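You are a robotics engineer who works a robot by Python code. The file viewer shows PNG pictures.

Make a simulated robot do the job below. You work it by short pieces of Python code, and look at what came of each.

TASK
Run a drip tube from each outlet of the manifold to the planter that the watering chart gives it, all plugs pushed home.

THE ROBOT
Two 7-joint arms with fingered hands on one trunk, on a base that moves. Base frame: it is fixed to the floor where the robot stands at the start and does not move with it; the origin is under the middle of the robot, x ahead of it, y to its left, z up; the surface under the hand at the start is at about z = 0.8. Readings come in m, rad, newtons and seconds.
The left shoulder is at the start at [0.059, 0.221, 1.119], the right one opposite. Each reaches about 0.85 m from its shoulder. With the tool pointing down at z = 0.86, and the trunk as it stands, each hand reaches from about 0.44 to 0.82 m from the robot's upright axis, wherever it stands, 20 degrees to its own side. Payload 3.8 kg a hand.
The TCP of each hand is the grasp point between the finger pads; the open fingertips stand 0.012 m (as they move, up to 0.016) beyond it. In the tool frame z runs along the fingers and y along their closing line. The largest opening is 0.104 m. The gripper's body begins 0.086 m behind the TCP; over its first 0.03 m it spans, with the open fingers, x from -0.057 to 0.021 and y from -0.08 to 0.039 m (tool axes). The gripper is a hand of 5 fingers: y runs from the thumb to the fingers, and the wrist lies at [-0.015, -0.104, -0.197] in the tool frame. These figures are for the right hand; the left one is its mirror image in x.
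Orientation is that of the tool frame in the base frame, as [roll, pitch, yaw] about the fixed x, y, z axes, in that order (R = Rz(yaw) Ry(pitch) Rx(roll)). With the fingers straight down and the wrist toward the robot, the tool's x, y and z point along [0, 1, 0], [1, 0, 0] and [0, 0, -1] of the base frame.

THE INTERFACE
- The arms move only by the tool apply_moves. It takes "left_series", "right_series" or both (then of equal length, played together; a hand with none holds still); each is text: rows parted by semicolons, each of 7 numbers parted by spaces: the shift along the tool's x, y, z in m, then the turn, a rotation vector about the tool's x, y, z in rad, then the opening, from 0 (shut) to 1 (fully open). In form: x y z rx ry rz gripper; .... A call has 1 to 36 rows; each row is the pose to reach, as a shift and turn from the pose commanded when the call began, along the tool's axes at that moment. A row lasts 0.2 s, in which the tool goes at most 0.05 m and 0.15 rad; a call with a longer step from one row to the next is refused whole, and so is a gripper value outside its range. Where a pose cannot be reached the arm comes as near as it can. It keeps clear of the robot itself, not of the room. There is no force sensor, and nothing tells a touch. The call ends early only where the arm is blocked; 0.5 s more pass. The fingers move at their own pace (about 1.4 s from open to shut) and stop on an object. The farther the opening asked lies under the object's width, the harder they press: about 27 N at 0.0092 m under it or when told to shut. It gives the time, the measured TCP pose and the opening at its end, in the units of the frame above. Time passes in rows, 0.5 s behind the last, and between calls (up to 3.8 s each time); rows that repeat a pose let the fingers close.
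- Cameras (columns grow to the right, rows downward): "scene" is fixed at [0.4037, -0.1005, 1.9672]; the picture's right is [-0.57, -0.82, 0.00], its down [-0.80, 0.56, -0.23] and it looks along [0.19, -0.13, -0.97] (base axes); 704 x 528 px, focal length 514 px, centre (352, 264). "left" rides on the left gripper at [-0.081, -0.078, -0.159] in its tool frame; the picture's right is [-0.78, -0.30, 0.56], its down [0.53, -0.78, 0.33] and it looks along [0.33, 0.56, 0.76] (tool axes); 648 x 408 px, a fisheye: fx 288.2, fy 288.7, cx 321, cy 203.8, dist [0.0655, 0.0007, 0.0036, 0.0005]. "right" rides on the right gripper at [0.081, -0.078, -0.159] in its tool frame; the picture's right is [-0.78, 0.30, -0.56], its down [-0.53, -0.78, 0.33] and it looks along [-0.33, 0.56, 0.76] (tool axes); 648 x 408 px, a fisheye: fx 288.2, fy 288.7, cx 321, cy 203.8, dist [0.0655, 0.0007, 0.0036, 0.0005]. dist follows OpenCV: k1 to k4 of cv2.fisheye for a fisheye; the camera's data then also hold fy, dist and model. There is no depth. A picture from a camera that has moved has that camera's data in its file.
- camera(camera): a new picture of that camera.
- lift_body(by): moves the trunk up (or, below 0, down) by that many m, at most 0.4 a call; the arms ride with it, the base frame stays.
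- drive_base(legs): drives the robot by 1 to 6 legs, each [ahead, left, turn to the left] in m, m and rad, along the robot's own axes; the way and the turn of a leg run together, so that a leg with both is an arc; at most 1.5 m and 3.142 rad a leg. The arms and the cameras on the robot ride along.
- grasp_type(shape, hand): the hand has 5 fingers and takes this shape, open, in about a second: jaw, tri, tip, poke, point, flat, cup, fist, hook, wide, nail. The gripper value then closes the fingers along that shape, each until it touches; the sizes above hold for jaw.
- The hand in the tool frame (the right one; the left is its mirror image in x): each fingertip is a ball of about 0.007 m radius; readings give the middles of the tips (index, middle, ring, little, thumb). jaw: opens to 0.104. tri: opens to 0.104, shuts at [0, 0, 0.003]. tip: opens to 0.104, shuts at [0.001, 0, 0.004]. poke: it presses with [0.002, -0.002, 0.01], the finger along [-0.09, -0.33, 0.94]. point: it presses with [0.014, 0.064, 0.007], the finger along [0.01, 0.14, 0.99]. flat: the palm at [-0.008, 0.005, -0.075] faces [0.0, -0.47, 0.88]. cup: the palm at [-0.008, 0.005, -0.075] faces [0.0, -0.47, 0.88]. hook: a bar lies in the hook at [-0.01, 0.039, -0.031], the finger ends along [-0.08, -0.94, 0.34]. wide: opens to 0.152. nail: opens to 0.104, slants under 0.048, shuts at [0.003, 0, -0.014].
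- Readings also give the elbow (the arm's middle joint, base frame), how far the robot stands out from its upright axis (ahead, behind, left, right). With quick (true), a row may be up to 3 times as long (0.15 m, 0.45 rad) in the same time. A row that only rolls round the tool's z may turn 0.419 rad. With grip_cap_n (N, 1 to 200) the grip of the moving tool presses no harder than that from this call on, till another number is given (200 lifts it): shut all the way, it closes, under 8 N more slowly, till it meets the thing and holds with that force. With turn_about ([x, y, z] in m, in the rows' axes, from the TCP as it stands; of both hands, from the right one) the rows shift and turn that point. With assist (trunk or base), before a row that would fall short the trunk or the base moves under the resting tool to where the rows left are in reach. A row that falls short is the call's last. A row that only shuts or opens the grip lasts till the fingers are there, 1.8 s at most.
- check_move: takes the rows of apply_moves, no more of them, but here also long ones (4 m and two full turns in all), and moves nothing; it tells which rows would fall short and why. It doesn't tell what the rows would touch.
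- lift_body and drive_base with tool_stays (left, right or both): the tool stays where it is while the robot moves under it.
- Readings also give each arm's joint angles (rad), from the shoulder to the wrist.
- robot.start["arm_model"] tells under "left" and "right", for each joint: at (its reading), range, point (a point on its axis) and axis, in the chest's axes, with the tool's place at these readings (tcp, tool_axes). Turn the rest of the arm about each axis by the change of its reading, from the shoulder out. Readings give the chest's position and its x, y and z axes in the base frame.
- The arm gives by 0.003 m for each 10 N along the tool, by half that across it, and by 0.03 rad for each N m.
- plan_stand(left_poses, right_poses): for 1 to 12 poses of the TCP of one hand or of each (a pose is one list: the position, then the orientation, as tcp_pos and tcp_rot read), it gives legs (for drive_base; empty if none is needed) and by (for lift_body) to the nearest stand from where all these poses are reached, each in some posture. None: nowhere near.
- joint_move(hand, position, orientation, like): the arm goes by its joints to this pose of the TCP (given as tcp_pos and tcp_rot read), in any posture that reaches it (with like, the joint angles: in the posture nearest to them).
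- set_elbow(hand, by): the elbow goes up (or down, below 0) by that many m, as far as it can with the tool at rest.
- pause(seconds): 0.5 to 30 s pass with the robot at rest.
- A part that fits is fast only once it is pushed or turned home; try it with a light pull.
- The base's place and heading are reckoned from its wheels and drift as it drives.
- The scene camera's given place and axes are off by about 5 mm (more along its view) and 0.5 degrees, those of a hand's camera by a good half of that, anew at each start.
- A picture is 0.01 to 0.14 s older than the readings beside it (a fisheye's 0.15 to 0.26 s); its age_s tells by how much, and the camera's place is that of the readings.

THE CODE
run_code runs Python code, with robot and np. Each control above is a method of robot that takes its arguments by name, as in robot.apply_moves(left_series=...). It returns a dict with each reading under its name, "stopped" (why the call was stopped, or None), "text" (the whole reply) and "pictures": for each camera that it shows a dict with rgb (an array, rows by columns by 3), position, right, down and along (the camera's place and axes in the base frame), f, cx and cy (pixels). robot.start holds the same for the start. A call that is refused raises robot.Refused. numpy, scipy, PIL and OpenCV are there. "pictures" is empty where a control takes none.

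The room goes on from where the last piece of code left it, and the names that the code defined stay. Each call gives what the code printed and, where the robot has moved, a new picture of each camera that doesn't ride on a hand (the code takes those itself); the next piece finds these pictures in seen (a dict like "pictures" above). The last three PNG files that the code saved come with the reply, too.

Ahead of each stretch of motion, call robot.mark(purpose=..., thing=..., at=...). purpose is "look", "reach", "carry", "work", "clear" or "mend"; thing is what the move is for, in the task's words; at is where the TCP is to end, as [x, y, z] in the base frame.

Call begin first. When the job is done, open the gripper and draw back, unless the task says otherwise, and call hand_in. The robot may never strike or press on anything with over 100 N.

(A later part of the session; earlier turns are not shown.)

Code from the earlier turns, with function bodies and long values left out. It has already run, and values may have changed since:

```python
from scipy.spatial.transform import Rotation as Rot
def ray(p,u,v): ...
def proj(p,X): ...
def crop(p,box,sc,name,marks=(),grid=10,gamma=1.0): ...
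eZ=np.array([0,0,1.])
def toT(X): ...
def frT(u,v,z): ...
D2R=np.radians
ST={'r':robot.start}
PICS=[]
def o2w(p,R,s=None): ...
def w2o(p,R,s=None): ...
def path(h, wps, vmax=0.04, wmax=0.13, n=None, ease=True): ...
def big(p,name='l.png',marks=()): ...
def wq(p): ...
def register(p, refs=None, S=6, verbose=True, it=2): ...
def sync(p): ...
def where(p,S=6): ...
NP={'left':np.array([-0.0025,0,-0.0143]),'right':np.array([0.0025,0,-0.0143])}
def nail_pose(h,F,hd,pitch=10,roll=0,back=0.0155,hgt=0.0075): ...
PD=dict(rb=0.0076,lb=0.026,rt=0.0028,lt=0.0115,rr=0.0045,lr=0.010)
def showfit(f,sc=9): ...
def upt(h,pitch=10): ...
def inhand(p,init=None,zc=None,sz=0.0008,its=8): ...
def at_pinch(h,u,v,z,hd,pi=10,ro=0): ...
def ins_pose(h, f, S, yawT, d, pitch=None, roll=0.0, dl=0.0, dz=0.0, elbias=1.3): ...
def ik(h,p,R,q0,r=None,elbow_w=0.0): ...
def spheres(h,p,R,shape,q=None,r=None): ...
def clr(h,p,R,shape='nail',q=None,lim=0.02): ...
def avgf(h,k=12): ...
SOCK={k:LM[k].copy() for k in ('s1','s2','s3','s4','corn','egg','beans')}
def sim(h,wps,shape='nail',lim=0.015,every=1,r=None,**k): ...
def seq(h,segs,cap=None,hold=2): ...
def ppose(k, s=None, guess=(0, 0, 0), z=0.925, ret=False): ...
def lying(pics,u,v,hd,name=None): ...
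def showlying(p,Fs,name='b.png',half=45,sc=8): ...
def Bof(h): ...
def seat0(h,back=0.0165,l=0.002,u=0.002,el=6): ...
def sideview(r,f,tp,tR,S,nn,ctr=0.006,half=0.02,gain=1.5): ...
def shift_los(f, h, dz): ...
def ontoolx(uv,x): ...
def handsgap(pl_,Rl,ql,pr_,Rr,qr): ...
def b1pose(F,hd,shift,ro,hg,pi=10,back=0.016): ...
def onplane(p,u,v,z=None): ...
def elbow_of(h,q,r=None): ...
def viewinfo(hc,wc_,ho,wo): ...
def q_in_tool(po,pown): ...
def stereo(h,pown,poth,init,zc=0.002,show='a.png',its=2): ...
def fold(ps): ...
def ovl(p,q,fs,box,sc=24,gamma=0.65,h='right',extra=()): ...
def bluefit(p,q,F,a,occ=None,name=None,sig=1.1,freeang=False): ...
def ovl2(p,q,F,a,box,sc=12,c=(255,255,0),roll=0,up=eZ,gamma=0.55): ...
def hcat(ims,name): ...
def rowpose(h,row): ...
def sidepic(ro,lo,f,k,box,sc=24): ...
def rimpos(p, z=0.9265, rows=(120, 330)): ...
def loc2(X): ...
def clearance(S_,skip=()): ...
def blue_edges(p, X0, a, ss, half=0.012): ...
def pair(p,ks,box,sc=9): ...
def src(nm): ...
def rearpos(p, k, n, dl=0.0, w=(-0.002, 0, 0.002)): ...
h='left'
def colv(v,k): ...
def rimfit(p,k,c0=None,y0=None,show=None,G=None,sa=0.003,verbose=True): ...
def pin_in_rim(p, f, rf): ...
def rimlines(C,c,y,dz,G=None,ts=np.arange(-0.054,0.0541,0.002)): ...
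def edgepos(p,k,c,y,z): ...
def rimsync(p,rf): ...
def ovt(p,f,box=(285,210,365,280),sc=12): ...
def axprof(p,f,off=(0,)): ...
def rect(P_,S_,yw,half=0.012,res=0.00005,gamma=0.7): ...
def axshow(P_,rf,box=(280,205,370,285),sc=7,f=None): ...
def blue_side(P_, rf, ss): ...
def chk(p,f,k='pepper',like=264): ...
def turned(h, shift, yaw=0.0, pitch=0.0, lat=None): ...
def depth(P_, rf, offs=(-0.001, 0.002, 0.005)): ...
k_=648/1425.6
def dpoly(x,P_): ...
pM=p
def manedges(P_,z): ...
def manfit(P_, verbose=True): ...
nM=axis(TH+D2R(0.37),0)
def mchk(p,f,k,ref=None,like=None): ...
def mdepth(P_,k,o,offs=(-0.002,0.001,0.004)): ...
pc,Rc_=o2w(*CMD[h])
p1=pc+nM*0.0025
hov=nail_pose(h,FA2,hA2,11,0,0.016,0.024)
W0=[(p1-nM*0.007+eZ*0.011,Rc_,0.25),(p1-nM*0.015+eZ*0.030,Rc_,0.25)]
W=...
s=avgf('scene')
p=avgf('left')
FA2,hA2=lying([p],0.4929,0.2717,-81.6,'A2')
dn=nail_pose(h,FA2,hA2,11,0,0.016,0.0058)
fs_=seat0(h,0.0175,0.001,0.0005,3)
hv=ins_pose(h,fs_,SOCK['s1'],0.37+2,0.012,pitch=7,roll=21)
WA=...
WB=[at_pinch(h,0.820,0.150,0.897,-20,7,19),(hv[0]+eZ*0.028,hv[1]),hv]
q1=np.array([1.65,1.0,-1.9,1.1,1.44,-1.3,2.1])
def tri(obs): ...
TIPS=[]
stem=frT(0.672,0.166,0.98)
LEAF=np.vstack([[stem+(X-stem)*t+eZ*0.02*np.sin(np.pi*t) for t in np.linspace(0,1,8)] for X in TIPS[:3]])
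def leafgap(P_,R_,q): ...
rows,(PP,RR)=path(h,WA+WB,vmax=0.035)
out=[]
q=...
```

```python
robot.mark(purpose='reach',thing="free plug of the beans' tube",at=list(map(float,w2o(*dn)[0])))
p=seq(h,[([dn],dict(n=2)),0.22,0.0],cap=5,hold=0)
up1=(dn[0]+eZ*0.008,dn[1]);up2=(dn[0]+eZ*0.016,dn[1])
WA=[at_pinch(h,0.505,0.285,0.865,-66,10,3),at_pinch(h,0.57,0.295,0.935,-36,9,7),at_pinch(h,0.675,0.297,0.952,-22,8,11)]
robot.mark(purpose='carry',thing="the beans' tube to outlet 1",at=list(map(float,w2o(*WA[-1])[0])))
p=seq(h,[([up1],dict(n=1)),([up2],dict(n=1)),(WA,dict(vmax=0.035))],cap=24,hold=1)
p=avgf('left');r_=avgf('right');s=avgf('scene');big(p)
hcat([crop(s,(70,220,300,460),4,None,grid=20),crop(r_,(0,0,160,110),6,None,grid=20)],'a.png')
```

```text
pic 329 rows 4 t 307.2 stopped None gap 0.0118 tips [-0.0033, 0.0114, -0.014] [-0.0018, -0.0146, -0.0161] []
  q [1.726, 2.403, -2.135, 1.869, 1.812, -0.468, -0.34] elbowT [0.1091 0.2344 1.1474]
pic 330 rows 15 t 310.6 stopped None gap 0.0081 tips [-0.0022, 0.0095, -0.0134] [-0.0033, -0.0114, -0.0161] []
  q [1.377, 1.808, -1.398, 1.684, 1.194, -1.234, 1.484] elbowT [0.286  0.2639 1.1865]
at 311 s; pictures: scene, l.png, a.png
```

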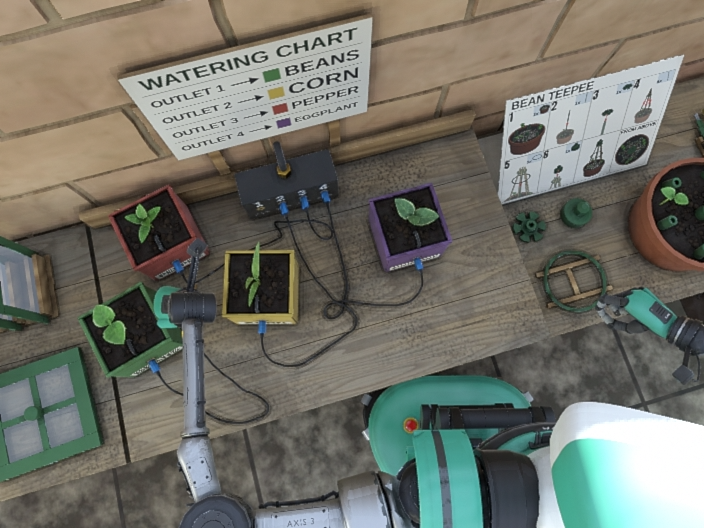

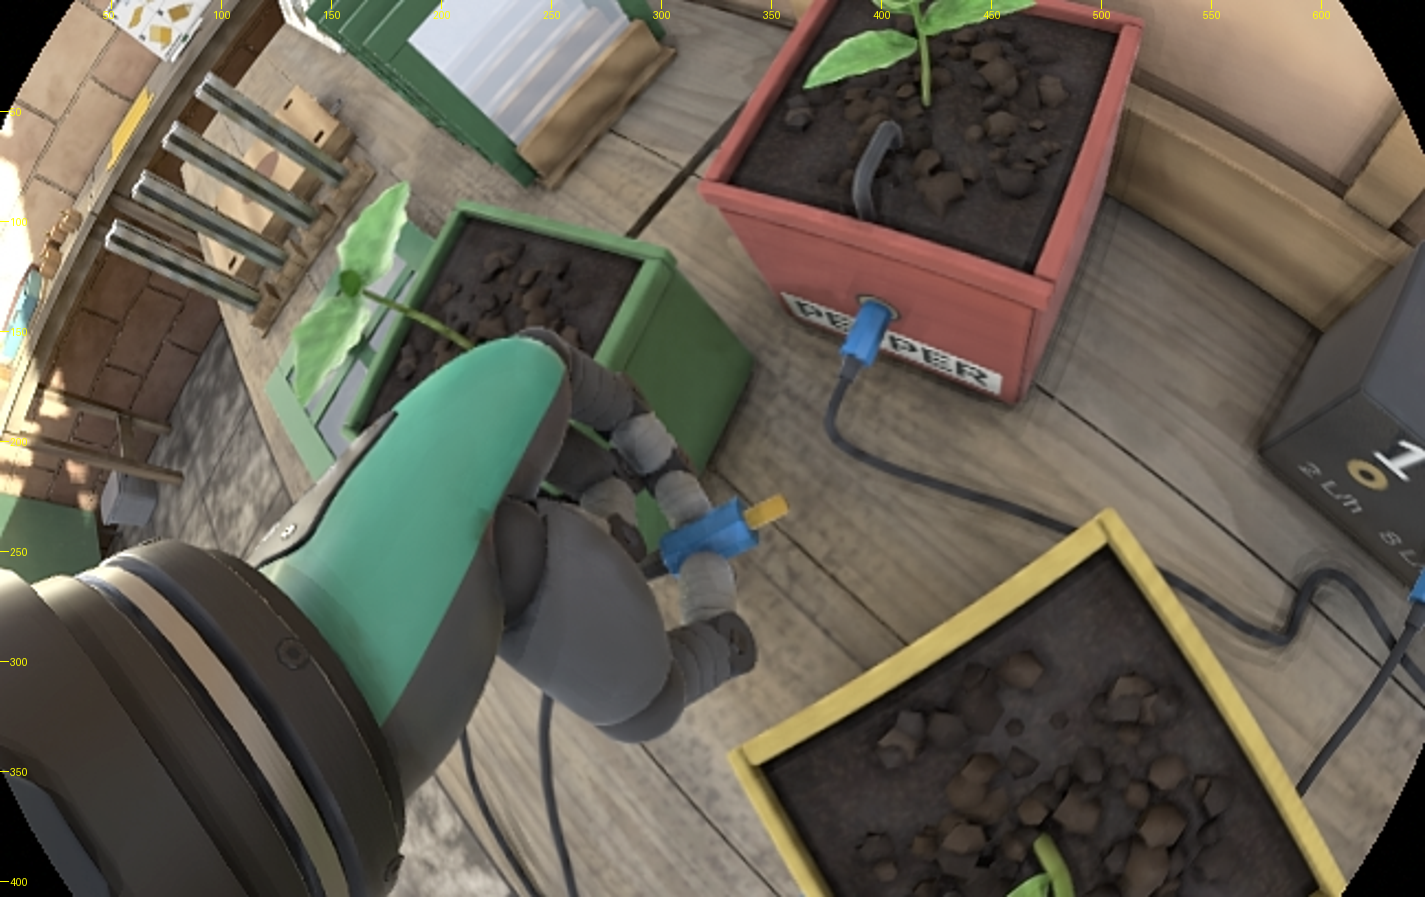

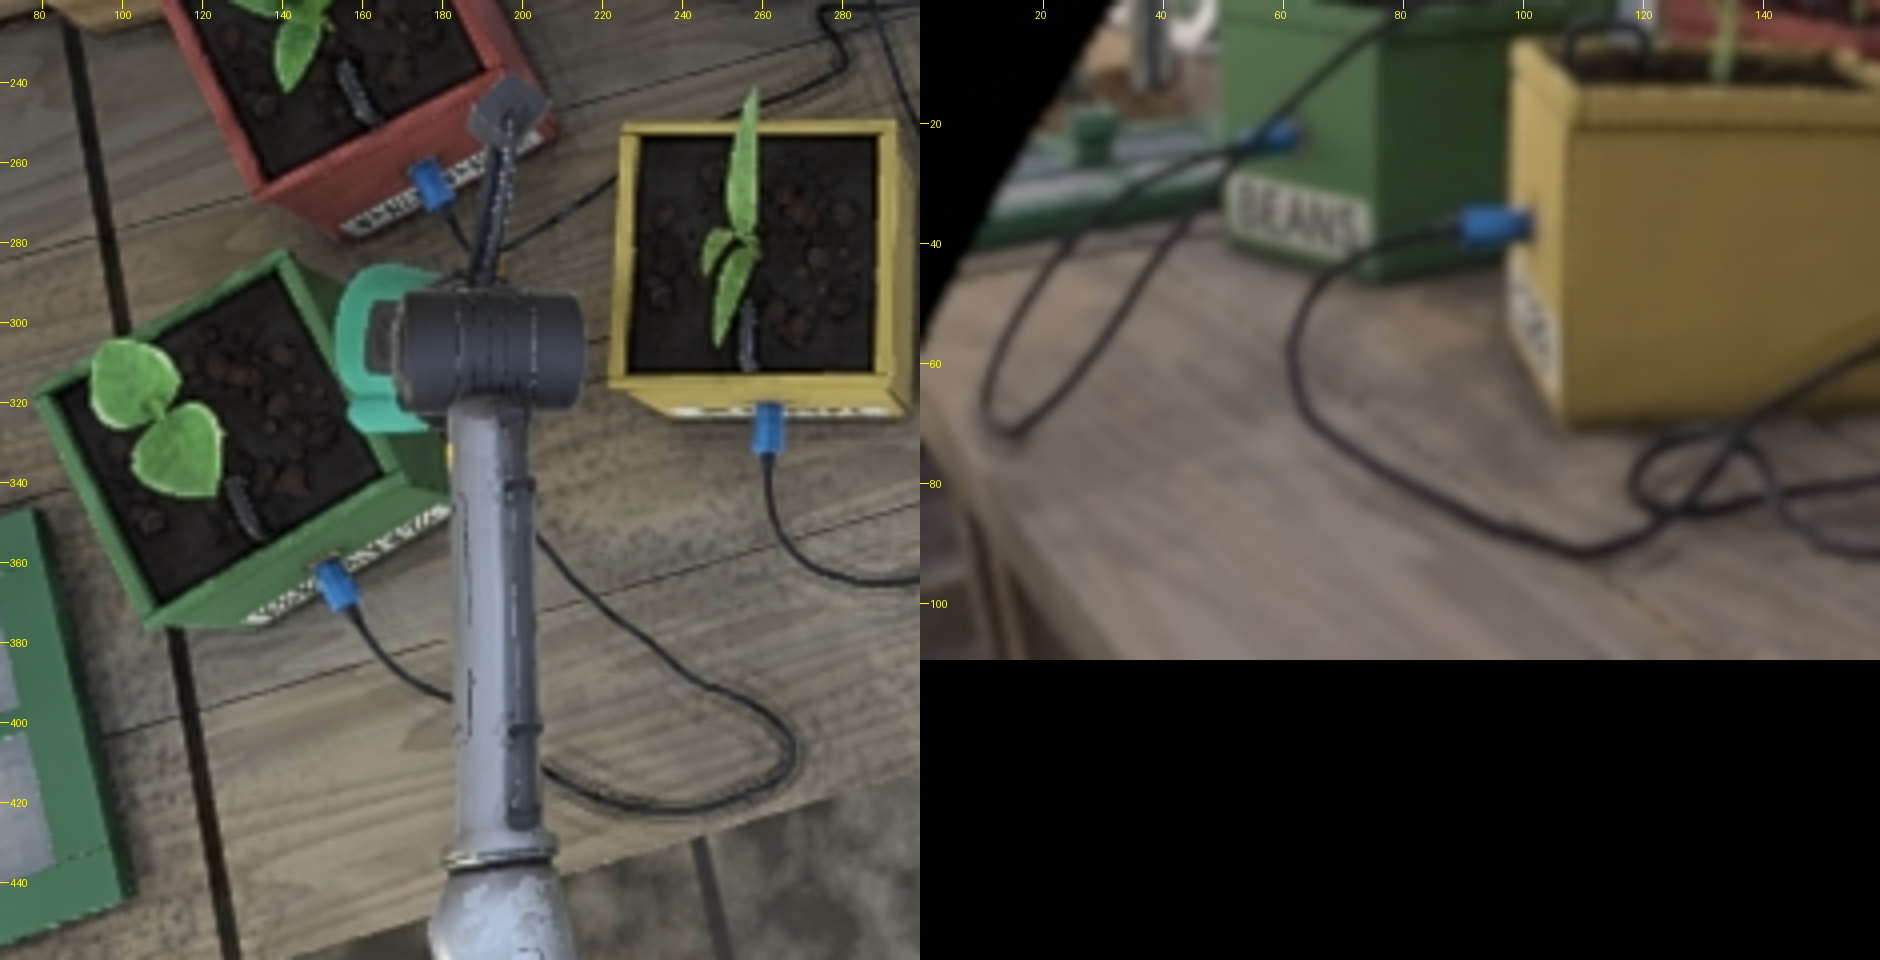

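```python
p=avgf('left');where(p);sync(p)
gA=inhand(p,seat0(h,0.0175,0.001,0.001,3),zc=NP[h]@upt(h)+0.0009,sz=0.0003);gA=inhand(p,gA,zc=NP[h]@upt(h)+0.0009,sz=0.0003);showfit(gA,9).save('a.png')
g2=inhand(p,gA,zc=NP[h]@upt(h)+0.0009,sz=0.003);g2=inhand(p,g2,zc=NP[h]@upt(h)+0.0009,sz=0.003)
hv=ins_pose(h,gA,SOCK['s1'],0.37,0.009,pitch=7,roll=21)
WA=[at_pinch(h,0.765,0.255,0.953,-38,7,15),at_pinch(h,0.822,0.200,0.935,-44,7,16),at_pinch(h,0.828,0.180,0.908,-40,7,16)]
WB=[at_pinch(h,0.823,0.150,0.897,-20,7,19),(hv[0]+eZ*0.028+nM*0.001,hv[1]),hv]
sim(h,WA+WB,lim=0.015,vmax=0.035)
def leafs(W):
    rows,(PP,RR)=path(h,W,vmax=0.035);q=np.array(ST['r']['left_joint angles']);out=[]
    for p_,R_ in zip(PP,RR):
        pw,Rw=o2w(p_,R_);q,er=ik(h,pw,Rw,q);out.append(leafgap(pw,Rw,q)[0])
    print(out)
leafs(WA+WB)
```

```text
reg 334 n 137 dp [ 0.27  2.84 -0.63 -3.53  0.04  1.98] sd [0.45 0.46 0.27 1.35 1.37 0.73]
  seen tcpT [0.6713 0.2963 0.9342] off cmd (T,mm) [-2.22  1.64 -3.56] mrad(tool) [7.4 8.  1.4]
  inhand 334: pinch->axis(l,u) [-0.6  1. ] back 17.6 yaw -1.6 el 0.9 roll -6 tip(f,l,u) [29.  -1.4  1.4] cost 0.240
  inhand 334: pinch->axis(l,u) [-0.4  0.9] back 17.5 yaw -1.7 el 0.8 roll -5 tip(f,l,u) [29.  -1.3  1.3] cost 0.242
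  inhand 334: pinch->axis(l,u) [-1.   1.9] back 17.8 yaw -1.5 el 0.5 roll -7 tip(f,l,u) [29.2 -1.8  2.2] cost 0.238
  inhand 334: pinch->axis(l,u) [-1.4  2.6] back 18.1 yaw -1.8 el 1.6 roll -7 tip(f,l,u) [29.5 -2.3  3.4] cost 0.241
rows 16 every row is in reach
0 [0.69  0.293 0.95 ] [ 1.38  1.76 -1.39  1.64  1.21 -1.24  1.43] 0.0 {}
1 [0.711 0.285 0.952] [ 1.39  1.69 -1.37  1.56  1.23 -1.25  1.35] 0.0 {}
2 [0.734 0.274 0.953] [ 1.41  1.6  -1.36  1.47  1.24 -1.25  1.26] 0.0 {}
3 [0.758 0.26  0.953] [ 1.42  1.51 -1.34  1.38  1.26 -1.25  1.16] 0.0 {}
4 [0.783 0.242 0.951] [ 1.44  1.42 -1.34  1.28  1.26 -1.26  1.1 ] 0.0 {'pepper': (14.0, 0), 'pepper_plant': (12.7, 2)}
5 [0.808 0.219 0.944] [ 1.45  1.31 -1.34  1.18  1.25 -1.26  1.07] 0.0 {}
6 [0.824 0.196 0.932] [ 1.44  1.24 -1.35  1.13  1.24 -1.24  1.07] 0.0 {'corn_plant': (12.6, 18)}
7 [0.828 0.178 0.907] [ 1.41  1.19 -1.37  1.14  1.21 -1.23  1.21] 0.0 {'corn_plant': (-6.4, 19)}
8 [0.826 0.165 0.902] [ 1.41  1.17 -1.37  1.16  1.19 -1.27  1.37] 0.0 {'corn_plant': (-7.4, 19)}
9 [0.824 0.156 0.899] [ 1.41  1.15 -1.38  1.17  1.17 -1.32  1.52] 0.0 {'corn_plant': (-5.3, 19)}
10 [0.823 0.148 0.896] [ 1.41  1.13 -1.38  1.17  1.17 -1.37  1.65] 0.0 {'corn_plant': (-2.9, 19)}
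11 [0.822 0.14  0.893] [ 1.4   1.11 -1.38  1.16  1.16 -1.41  1.78] 0.0 {'corn': (14.0, 13), 'corn_plant': (0.5, 28)}
12 [0.821 0.133 0.891] [ 1.4   1.08 -1.38  1.15  1.16 -1.44  1.89] 0.0 {'corn': (10.9, 13), 'corn_plant': (1.5, 28)}
13 [0.82  0.13  0.887] [ 1.4   1.06 -1.37  1.14  1.17 -1.47  1.98] 0.0 {'corn': (7.4, 13), 'corn_plant': (1.4, 28)}
14 [0.82  0.13  0.877] [ 1.38  1.05 -1.38  1.12  1.17 -1.46  2.02] 0.0 {'corn': (4.7, 13), 'corn_plant': (-4.0, 28)}
15 [0.819 0.13  0.856] [ 1.35  1.04 -1.39  1.1   1.17 -1.42  2.02] 0.0 {'corn': (6.3, 13), 'corn_plant': (-12.3, 28), 'plug_s2': (5.1, 4)}
[48, 49, 53, 60, 53, 39, 24, 2, -2, -2, -1, 2, 6, 9, 7, 2]
at 311 s; pictures: scene, a.png
```

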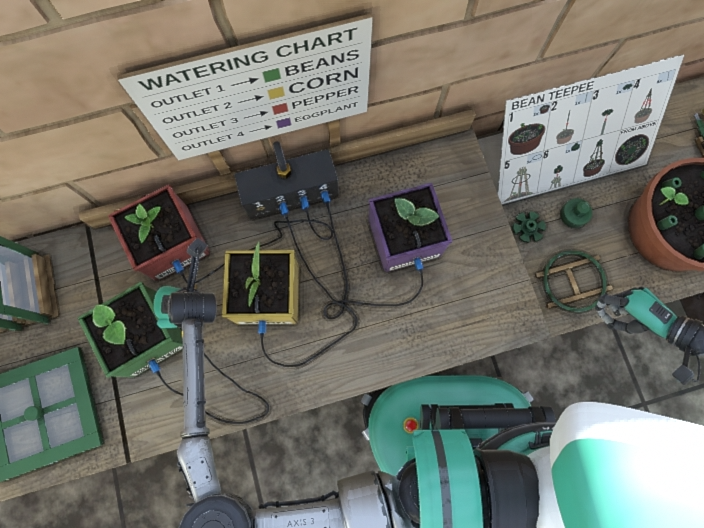

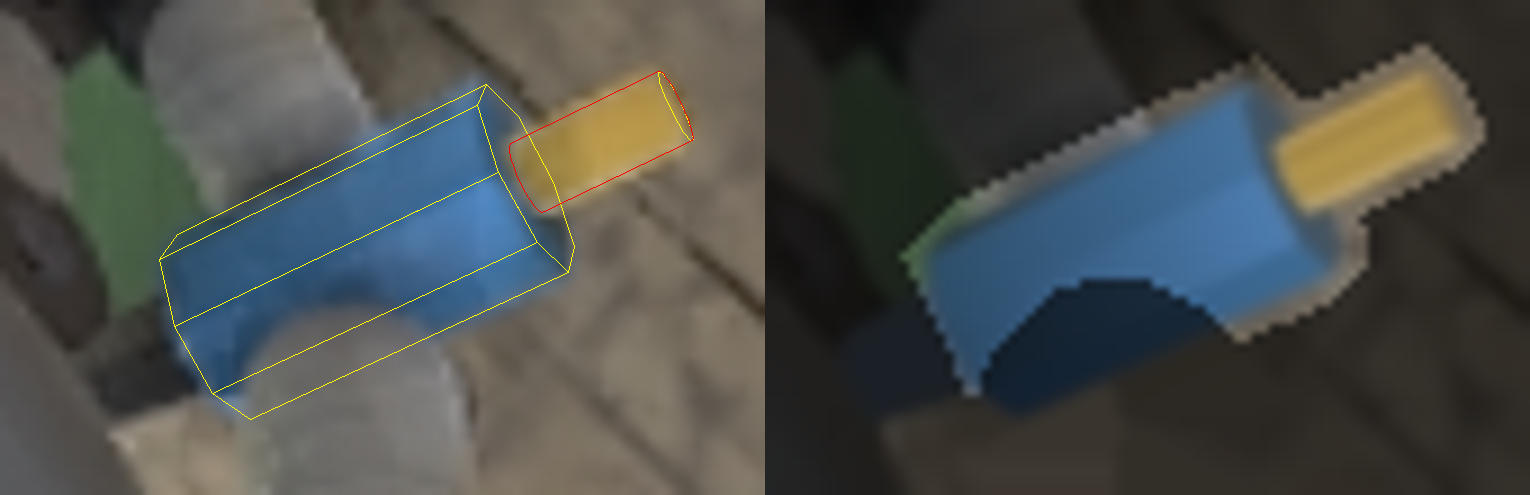

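```python
WA=[at_pinch(h,0.762,0.255,0.955,-38,7,15),at_pinch(h,0.822,0.200,0.936,-44,7,16),at_pinch(h,0.829,0.180,0.909,-40,7,16)]
robot.mark(purpose='carry',thing="the beans' tube to outlet 1",at=list(map(float,w2o(*WA[-1])[0])))
p=seq(h,[(WA,dict(vmax=0.03))],hold=2)
p=avgf('left');r_=avgf('right');s=avgf('scene');big(p)
hcat([crop(s,(120,170,330,430),4,None,grid=20),crop(r_,(60,0,220,110),6,None,grid=20,gamma=0.7)],'a.png')
```

```text
pic 335 rows 11 t 313.3 stopped None gap 0.0079 tips [-0.0044, 0.0092, -0.0132] [-0.0033, -0.0114, -0.0161] []
  q [1.395, 1.176, -1.339, 1.091, 1.204, -1.213, 1.164] elbowT [0.4431 0.1918 1.1406]
at 314 s; pictures: scene, l.png, a.png
```

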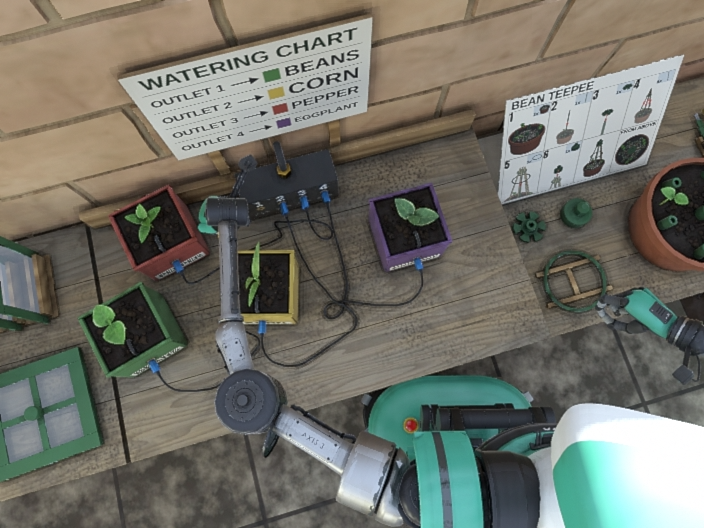

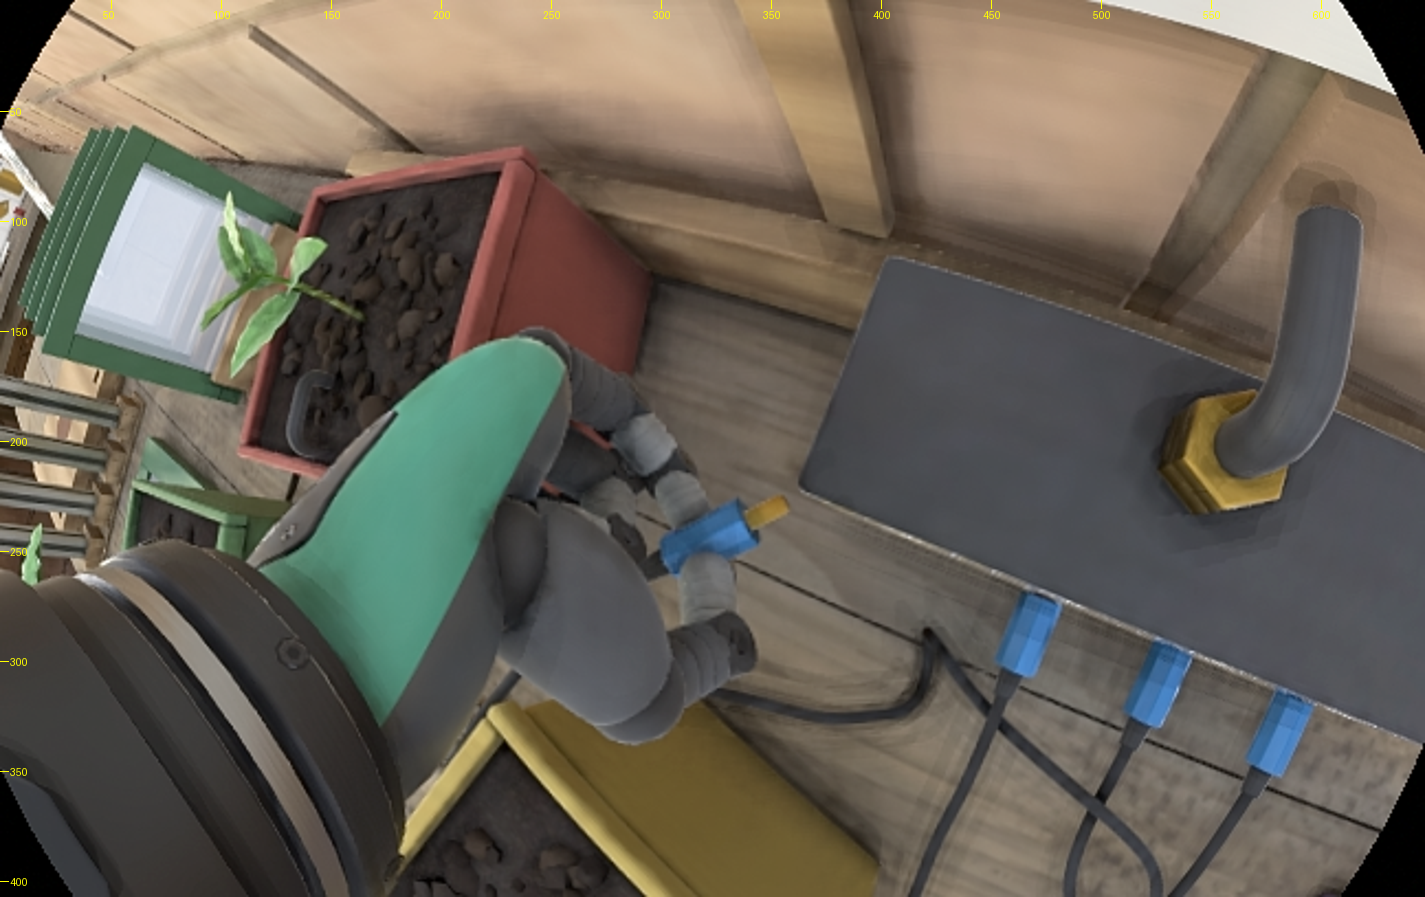

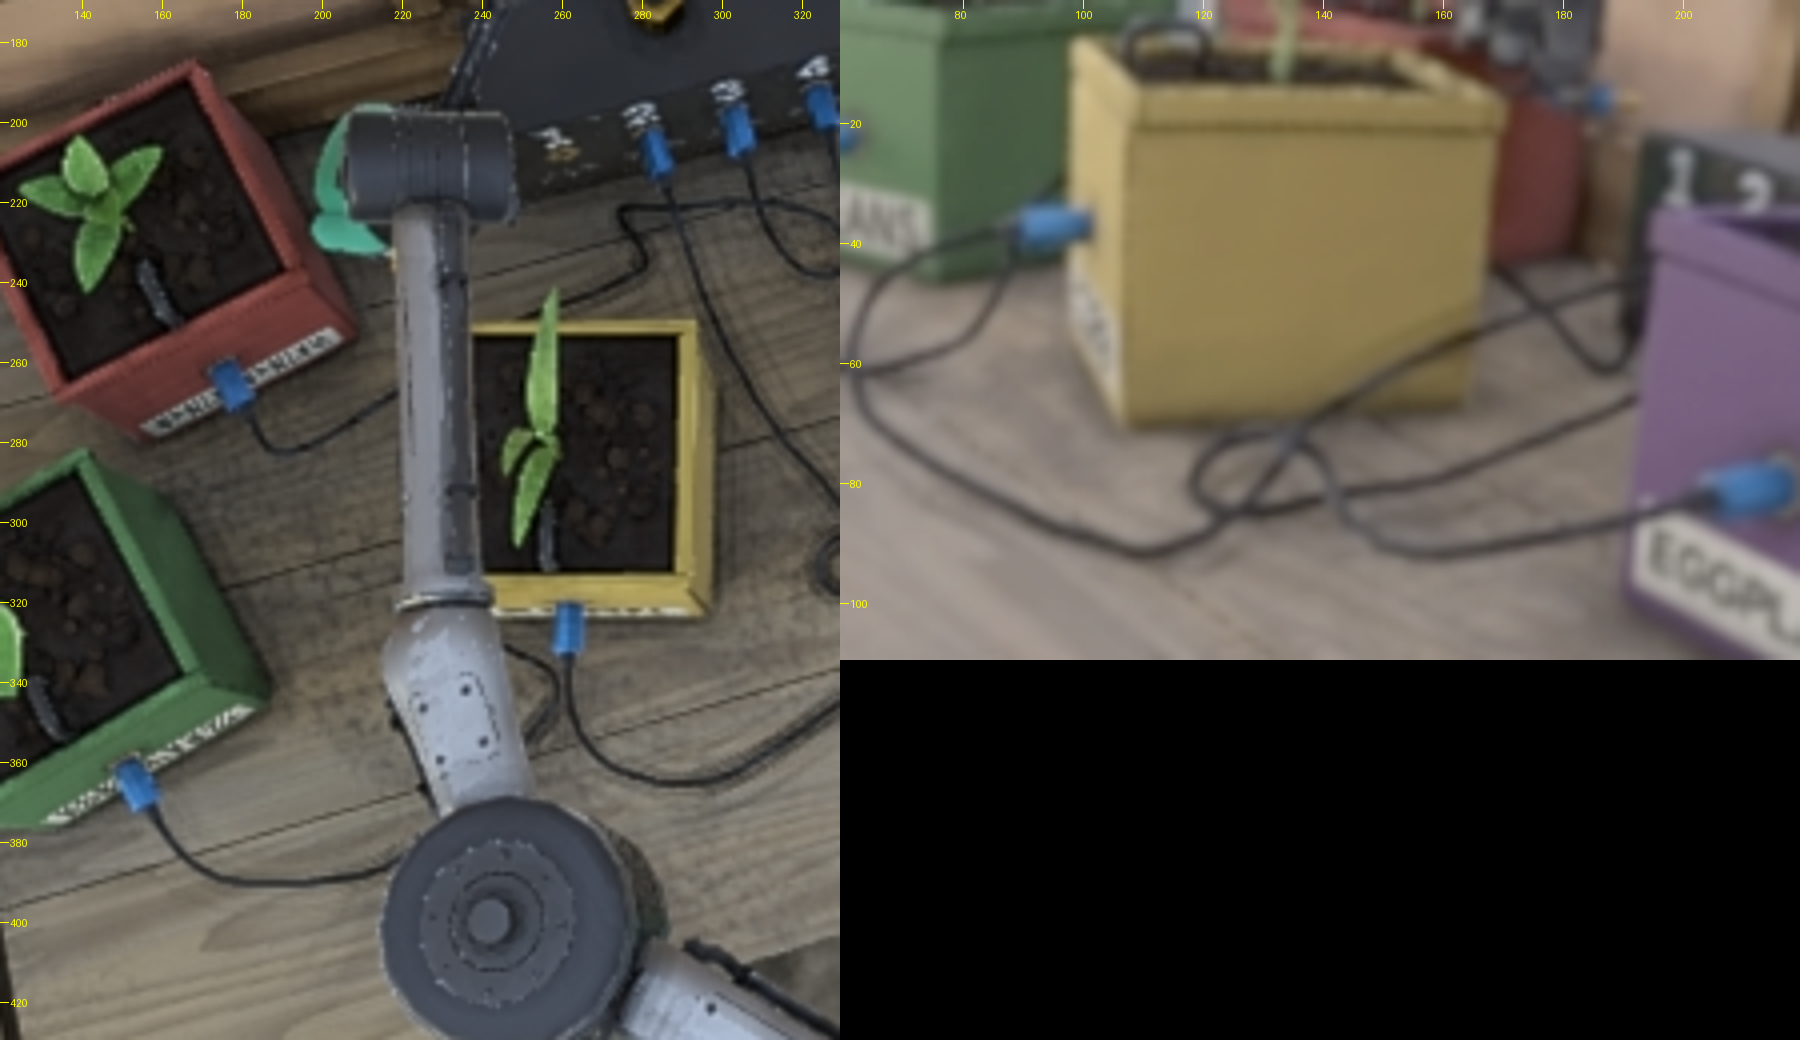

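```python
p=avgf('left',20);r_=avgf('right',30);where(p);register(r_,S=6);o=manfit(p)
print([mdepth(p,k,o) for k in ('s2','s3','s4')])
gA=inhand(p,gA,zc=NP[h]@upt(h)+0.0012,sz=0.0003)
g2=inhand(p,gA,zc=NP[h]@upt(h)+0.0012,sz=0.003);g2=inhand(p,g2,zc=NP[h]@upt(h)+0.0012,sz=0.003)
fA2=stereo(h,p,r_,gA,zc=0.0012)
```

```text
reg 339 n 79 dp [ 0.54  2.33 -0.31 -4.    1.26  1.14] sd [0.59 0.58 0.47 1.82 1.85 1.3 ]
  seen tcpT [0.8286 0.1795 0.8956] off cmd (T,mm) [2.78 2.05 0.56] mrad(tool) [ -2.1 -10.   -3.3]
reg 340 n 446 dp [ 2.18  1.94 -3.21  1.03  1.26 -0.51] sd [0.2  0.22 0.23 0.58 0.49 0.23]
  manifold 339 offset (u,v,z) mm [-0.75  0.74 -0.  ] {'left': (0.75, 41), 'rear': (-0.75, 29)}
[array([25.6, 25.4, 25.4]), array([24.5, 24.4, 24.2]), array([24.6, 24.7, 24.5])]
  inhand 339: pinch->axis(l,u) [-0.9  1.2] back 17.6 yaw -1.2 el 1.2 roll -5 tip(f,l,u) [29.1 -1.5  1.8] cost 0.248
  inhand 339: pinch->axis(l,u) [-1.7  2.3] back 17.8 yaw -0.6 el 1.0 roll -6 tip(f,l,u) [29.3 -2.   2.9] cost 0.246
  inhand 339: pinch->axis(l,u) [-1.2  1.7] back 17.8 yaw -1.0 el 1.5 roll -5 tip(f,l,u) [29.3 -1.8  2.4] cost 0.245
  inhand 339: pinch->axis(l,u) [-0.8  1. ] back 17.6 yaw -1.3 el 1.3 roll -5 tip(f,l,u) [29.  -1.5  1.6] cost 0.250
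  other: id 340 axis(l,u) [-1.   1.4] back 17.8 yaw -1.8 el 2.2 roll -4 tip [29.2 -1.9  2.6] tipsmid [  0.    0.  -14.5 sd [0.2  0.69 0.36 0.68 0.38 0.37] cost 0.09
  own  : id 339 axis(l,u) [-1.4  1.8] back 17.8 yaw -0.8 el 1.3 roll -5 tip [29.2 -1.8  2.5] tipsmid [  0.    0.  -14.5 cost 0.25
  other: id 340 axis(l,u) [-1.3  1.8] back 17.8 yaw -1.0 el 1.6 roll -5 tip [29.2 -1.8  2.6] tipsmid [  0.    0.  -14.5 sd [0.17 0.64 0.34 0.71 0.39 0.37] cost 0.09
  own  : id 339 axis(l,u) [-1.4  1.9] back 17.8 yaw -0.8 el 1.3 roll -6 tip [29.3 -1.9  2.6] tipsmid [  0.    0.  -14.5 cost 0.25
at 314 s; pictures: a.png
```

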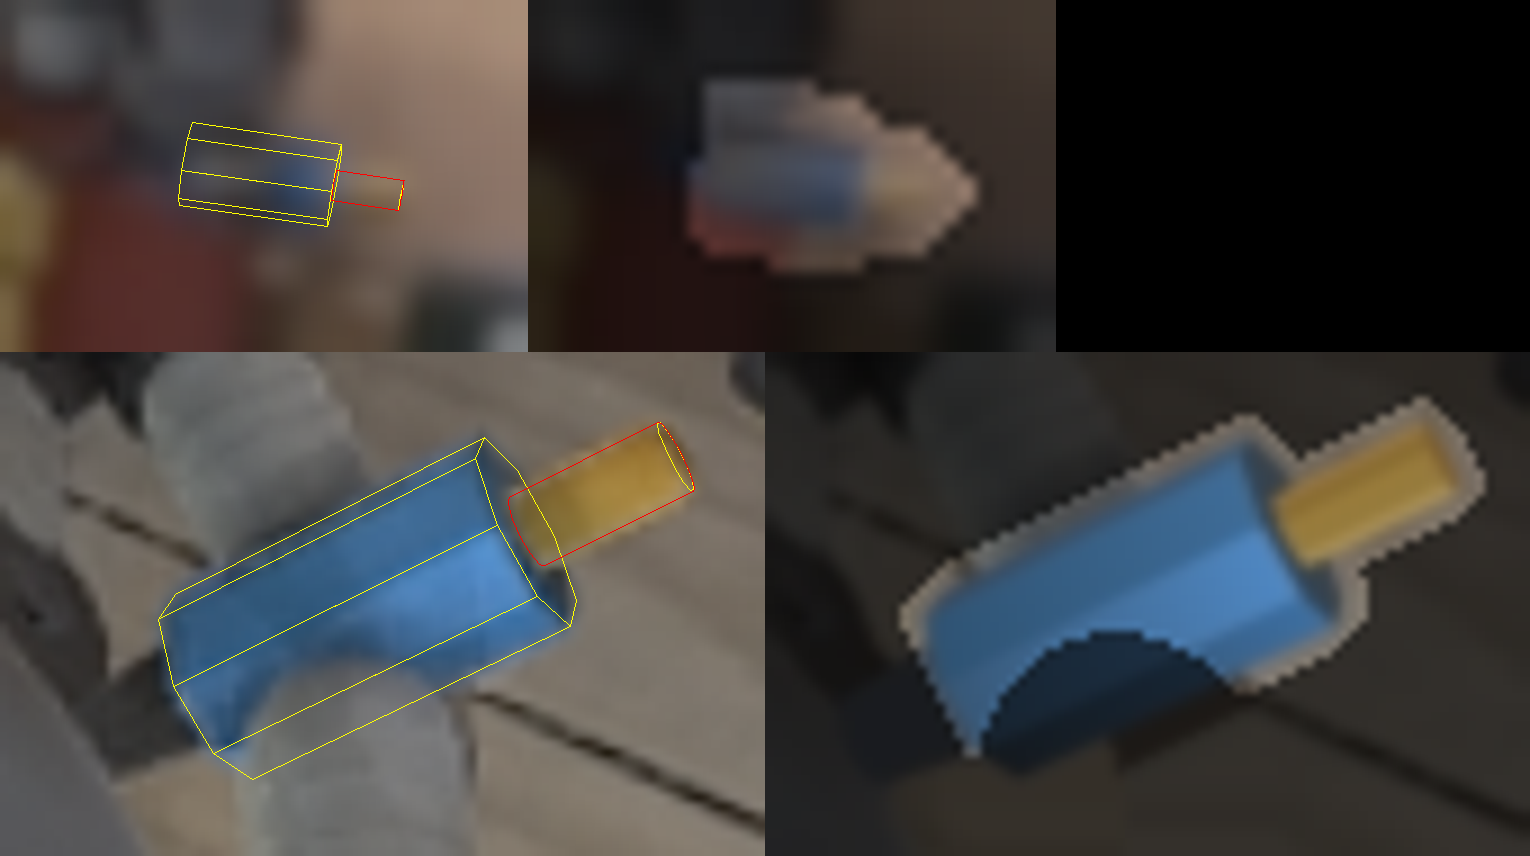

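```python
sync(p);fA2=inhand(p,fA2,zc=NP[h]@upt(h)+0.0015,sz=0.0002)
S1=SOCK['s1']+o
hv=ins_pose(h,fA2,S1,0.37+2.5,0.010,pitch=7.5,roll=21,dl=0.0012)
WB=[at_pinch(h,0.824,0.152,0.899,-20,7,19),(hv[0]+eZ*0.028+nM*0.002,hv[1]),hv]
sim(h,WB,lim=0.015,vmax=0.025)
robot.mark(purpose='carry',thing="the beans' tube to outlet 1",at=list(map(float,w2o(*hv)[0])))
p=seq(h,[(WB,dict(vmax=0.025))],hold=2)
p=avgf('left');s=avgf('scene');big(p);crop(s,(120,170,330,430),4,'a.png',grid=20)
```

```text
inhand 339: pinch->axis(l,u) [-1.2  1.6] back 17.8 yaw -1.3 el 1.8 roll -5 tip(f,l,u) [29.2 -1.8  2.5] cost 0.245
rows 9 every row is in reach
0 [0.83  0.175 0.908] [ 1.39  1.17 -1.34  1.13  1.19 -1.24  1.27] 0.0 {'corn_plant': (-4.7, 19)}
1 [0.827 0.166 0.905] [ 1.39  1.16 -1.35  1.15  1.18 -1.28  1.39] 0.0 {'corn_plant': (-5.3, 18)}
2 [0.825 0.157 0.901] [ 1.39  1.14 -1.35  1.15  1.16 -1.33  1.52] 0.0 {'corn_plant': (-3.2, 19)}
3 [0.823 0.149 0.897] [ 1.39  1.12 -1.35  1.16  1.16 -1.37  1.66] 0.0 {'corn_plant': (-1.5, 19)}
4 [0.822 0.14  0.894] [ 1.38  1.1  -1.35  1.16  1.15 -1.42  1.8 ] 0.0 {'corn': (13.2, 13), 'corn_plant': (1.0, 28)}
5 [0.821 0.133 0.89 ] [ 1.38  1.08 -1.35  1.15  1.15 -1.45  1.93] 0.0 {'corn': (8.6, 13), 'corn_plant': (1.4, 28)}
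6 [0.819 0.13  0.884] [ 1.37  1.06 -1.35  1.13  1.15 -1.48  2.05] 0.0 {'corn': (3.7, 13), 'corn_plant': (0.3, 28)}
7 [0.818 0.13  0.871] [ 1.35  1.05 -1.36  1.12  1.15 -1.46  2.07] 0.0 {'corn': (1.8, 13), 'corn_plant': (-6.8, 28)}
8 [0.817 0.13  0.854] [ 1.32  1.04 -1.36  1.11  1.15 -1.42  2.07] 0.0 {'corn': (4.7, 13), 'corn_plant': (-11.6, 28), 'plug_s2': (3.9, 4)}
pic 341 rows 11 t 315.9 stopped None gap 0.0069 tips [-0.0026, 0.0102, -0.0135] [-0.0006, -0.0117, -0.0156] []
  q [1.377, 1.044, -1.419, 1.105, 1.176, -1.426, 2.07] elbowT [0.4674 0.1618 1.1217]
at 316 s; pictures: scene, l.png, a.png
```

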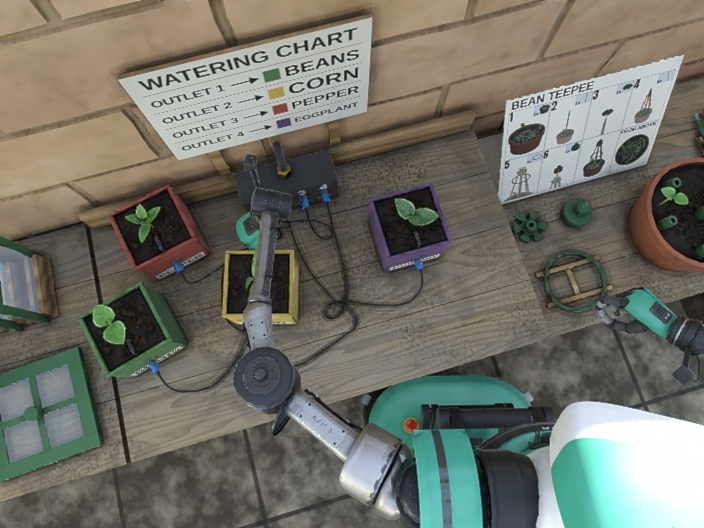

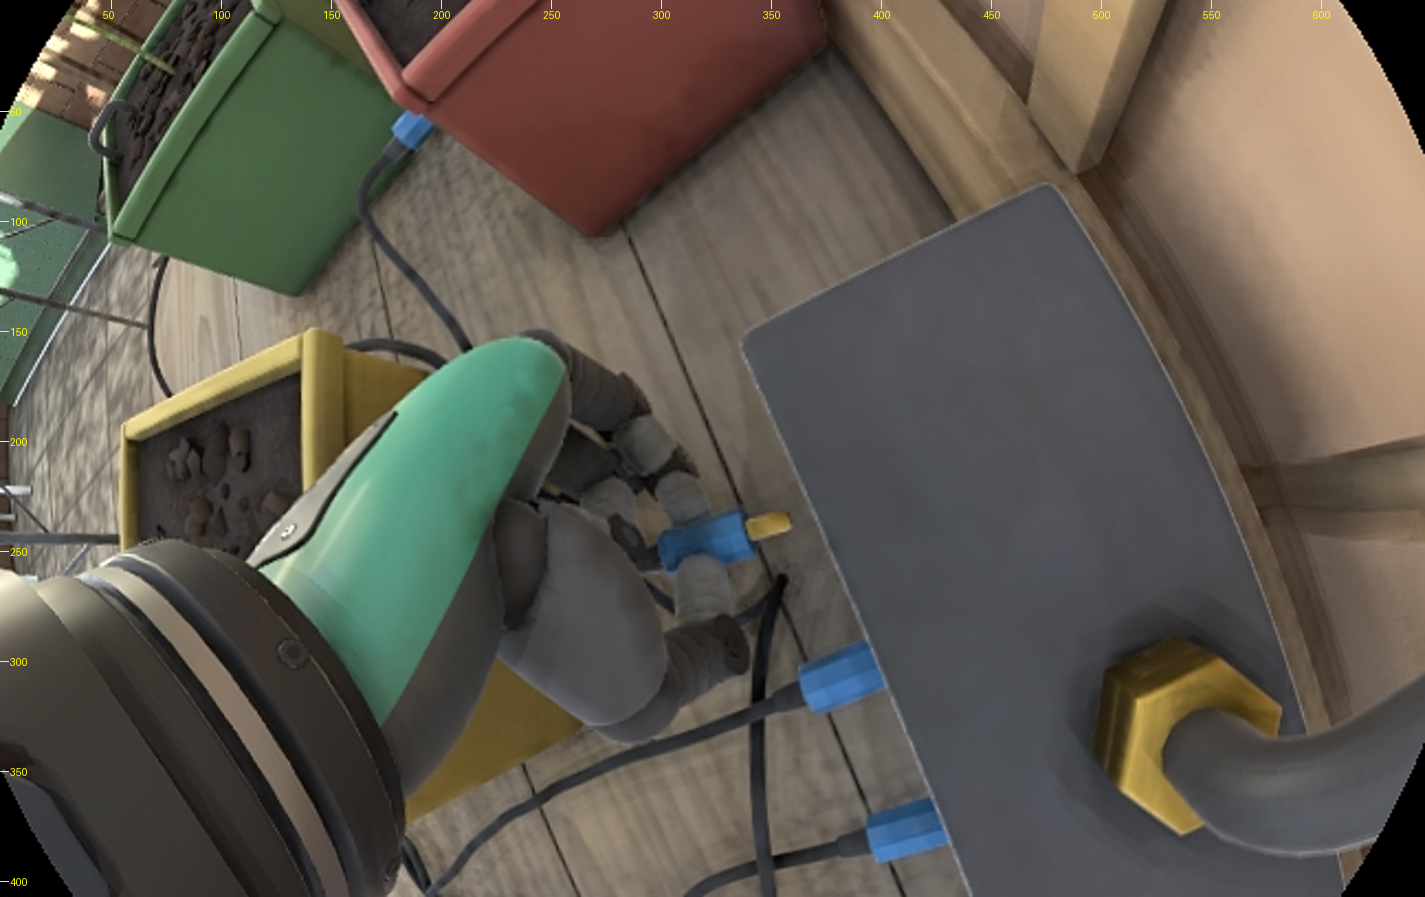

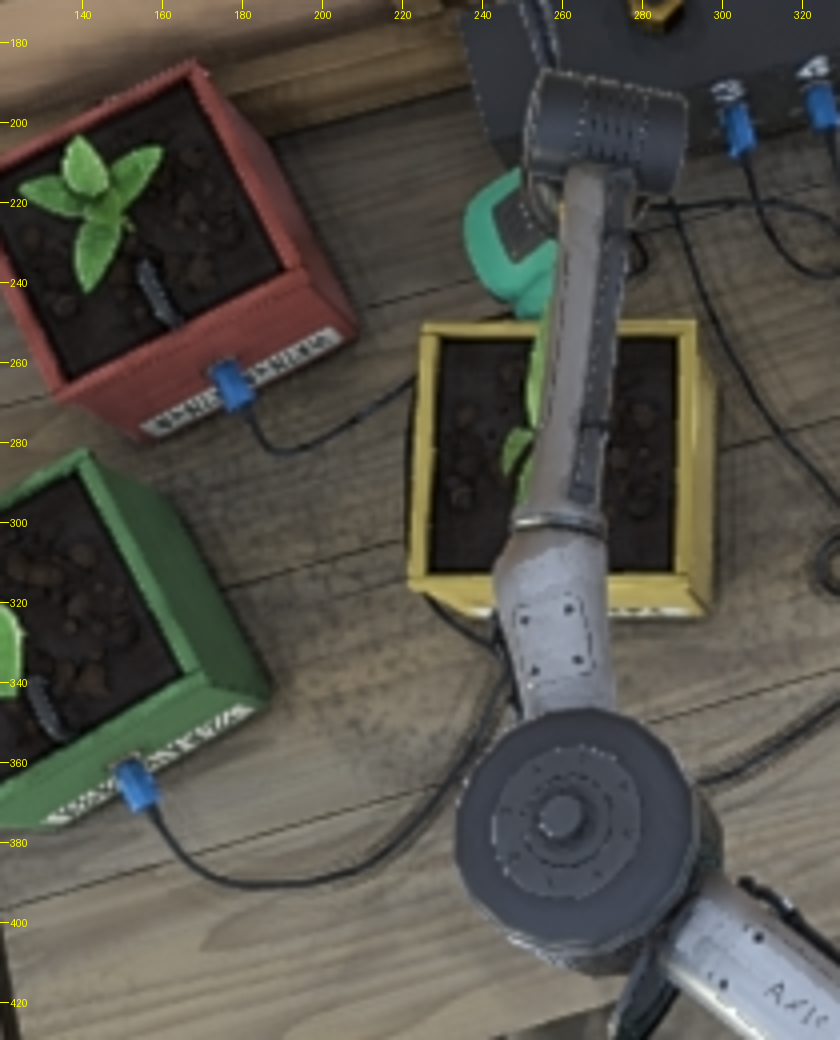

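```python
p=avgf('left');where(p);pH=p
g0=dict(fA2);B_=Bof(h);g0['a']=Rot.from_rotvec(upt(h)*D2R(-10)).as_matrix()@fA2['a'];g0['F']=NP[h]+upt(h)*0.0012+g0['a']*0.0175
g=inhand(p,g0,zc=NP[h]@upt(h)+0.0012,sz=0.0003);g=inhand(p,g,zc=NP[h]@upt(h)+0.0012,sz=0.0003);showfit(g,9).save('a.png')
g2=inhand(p,g,zc=NP[h]@upt(h)+0.001,sz=0.003)
o=mchk(p,g,'s1',('s2','s3'));print([mdepth(p,k,o) for k in ('s2','s3')])
s=avgf('scene');x=ppose('corn',s,(-0.025,0.021,-17.5))
r_=avgf('right');hcat([crop(s,(190,230,320,370),7,None,grid=20,gamma=0.8),crop(r_,(40,0,200,110),6,None,grid=20,gamma=0.7)],'b.png')
```

```text
reg 344 n 117 dp [-0.1   3.57 -1.12 -4.57 -2.38  1.05] sd [0.4  0.49 0.25 1.42 1.45 0.63]
  seen tcpT [0.8158 0.1246 0.8429] off cmd (T,mm) [-0.83 -0.41  1.98] mrad(tool) [-6.1  6.2 -2.2]
  inhand 344: pinch->axis(l,u) [-0.8  1.2] back 17.0 yaw -9.9 el -2.3 roll -3 tip(f,l,u) [28.  -5.7  0. ] cost 0.264
  inhand 344: pinch->axis(l,u) [-0.7  1.3] back 17.2 yaw -10.7 el -1.2 roll -3 tip(f,l,u) [28.1 -6.1  0.6] cost 0.264
  inhand 344: pinch->axis(l,u) [-2.2  4.2] back 18.1 yaw -10.2 el -1.0 roll -2 tip(f,l,u) [28.9 -7.4  3.6] cost 0.266
reg 344 n 117 dp [-0.1   3.57 -1.12 -4.58 -2.39  1.05] sd [0.4  0.49 0.25 1.42 1.45 0.63]
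  manifold 344 offset (u,v,z) mm [-0.28  1.22 -0.72] {'front': (0.05, 20), 'left': (0.95, 41), 'rear': (-0.7, 24)}
  pin end (fwd,left,up) [-12.15  -4.83   2.31] yaw -7.6 el -0.6 | hand off cmd [-0.57 -1.62  2.69]
  ref s2 [-1.45 -1.45 -1.55]
  ref s3 [-0.4  -0.35 -0.3 ]
[array([25.9, 25.8, 25.4]), array([24.9, 24.7, 24.6])]
  corn: shift u -25.6 v 21.0 mm (|33.1|) turn -17.5 cost 1.42
at 316 s; pictures: a.png, b.png
```

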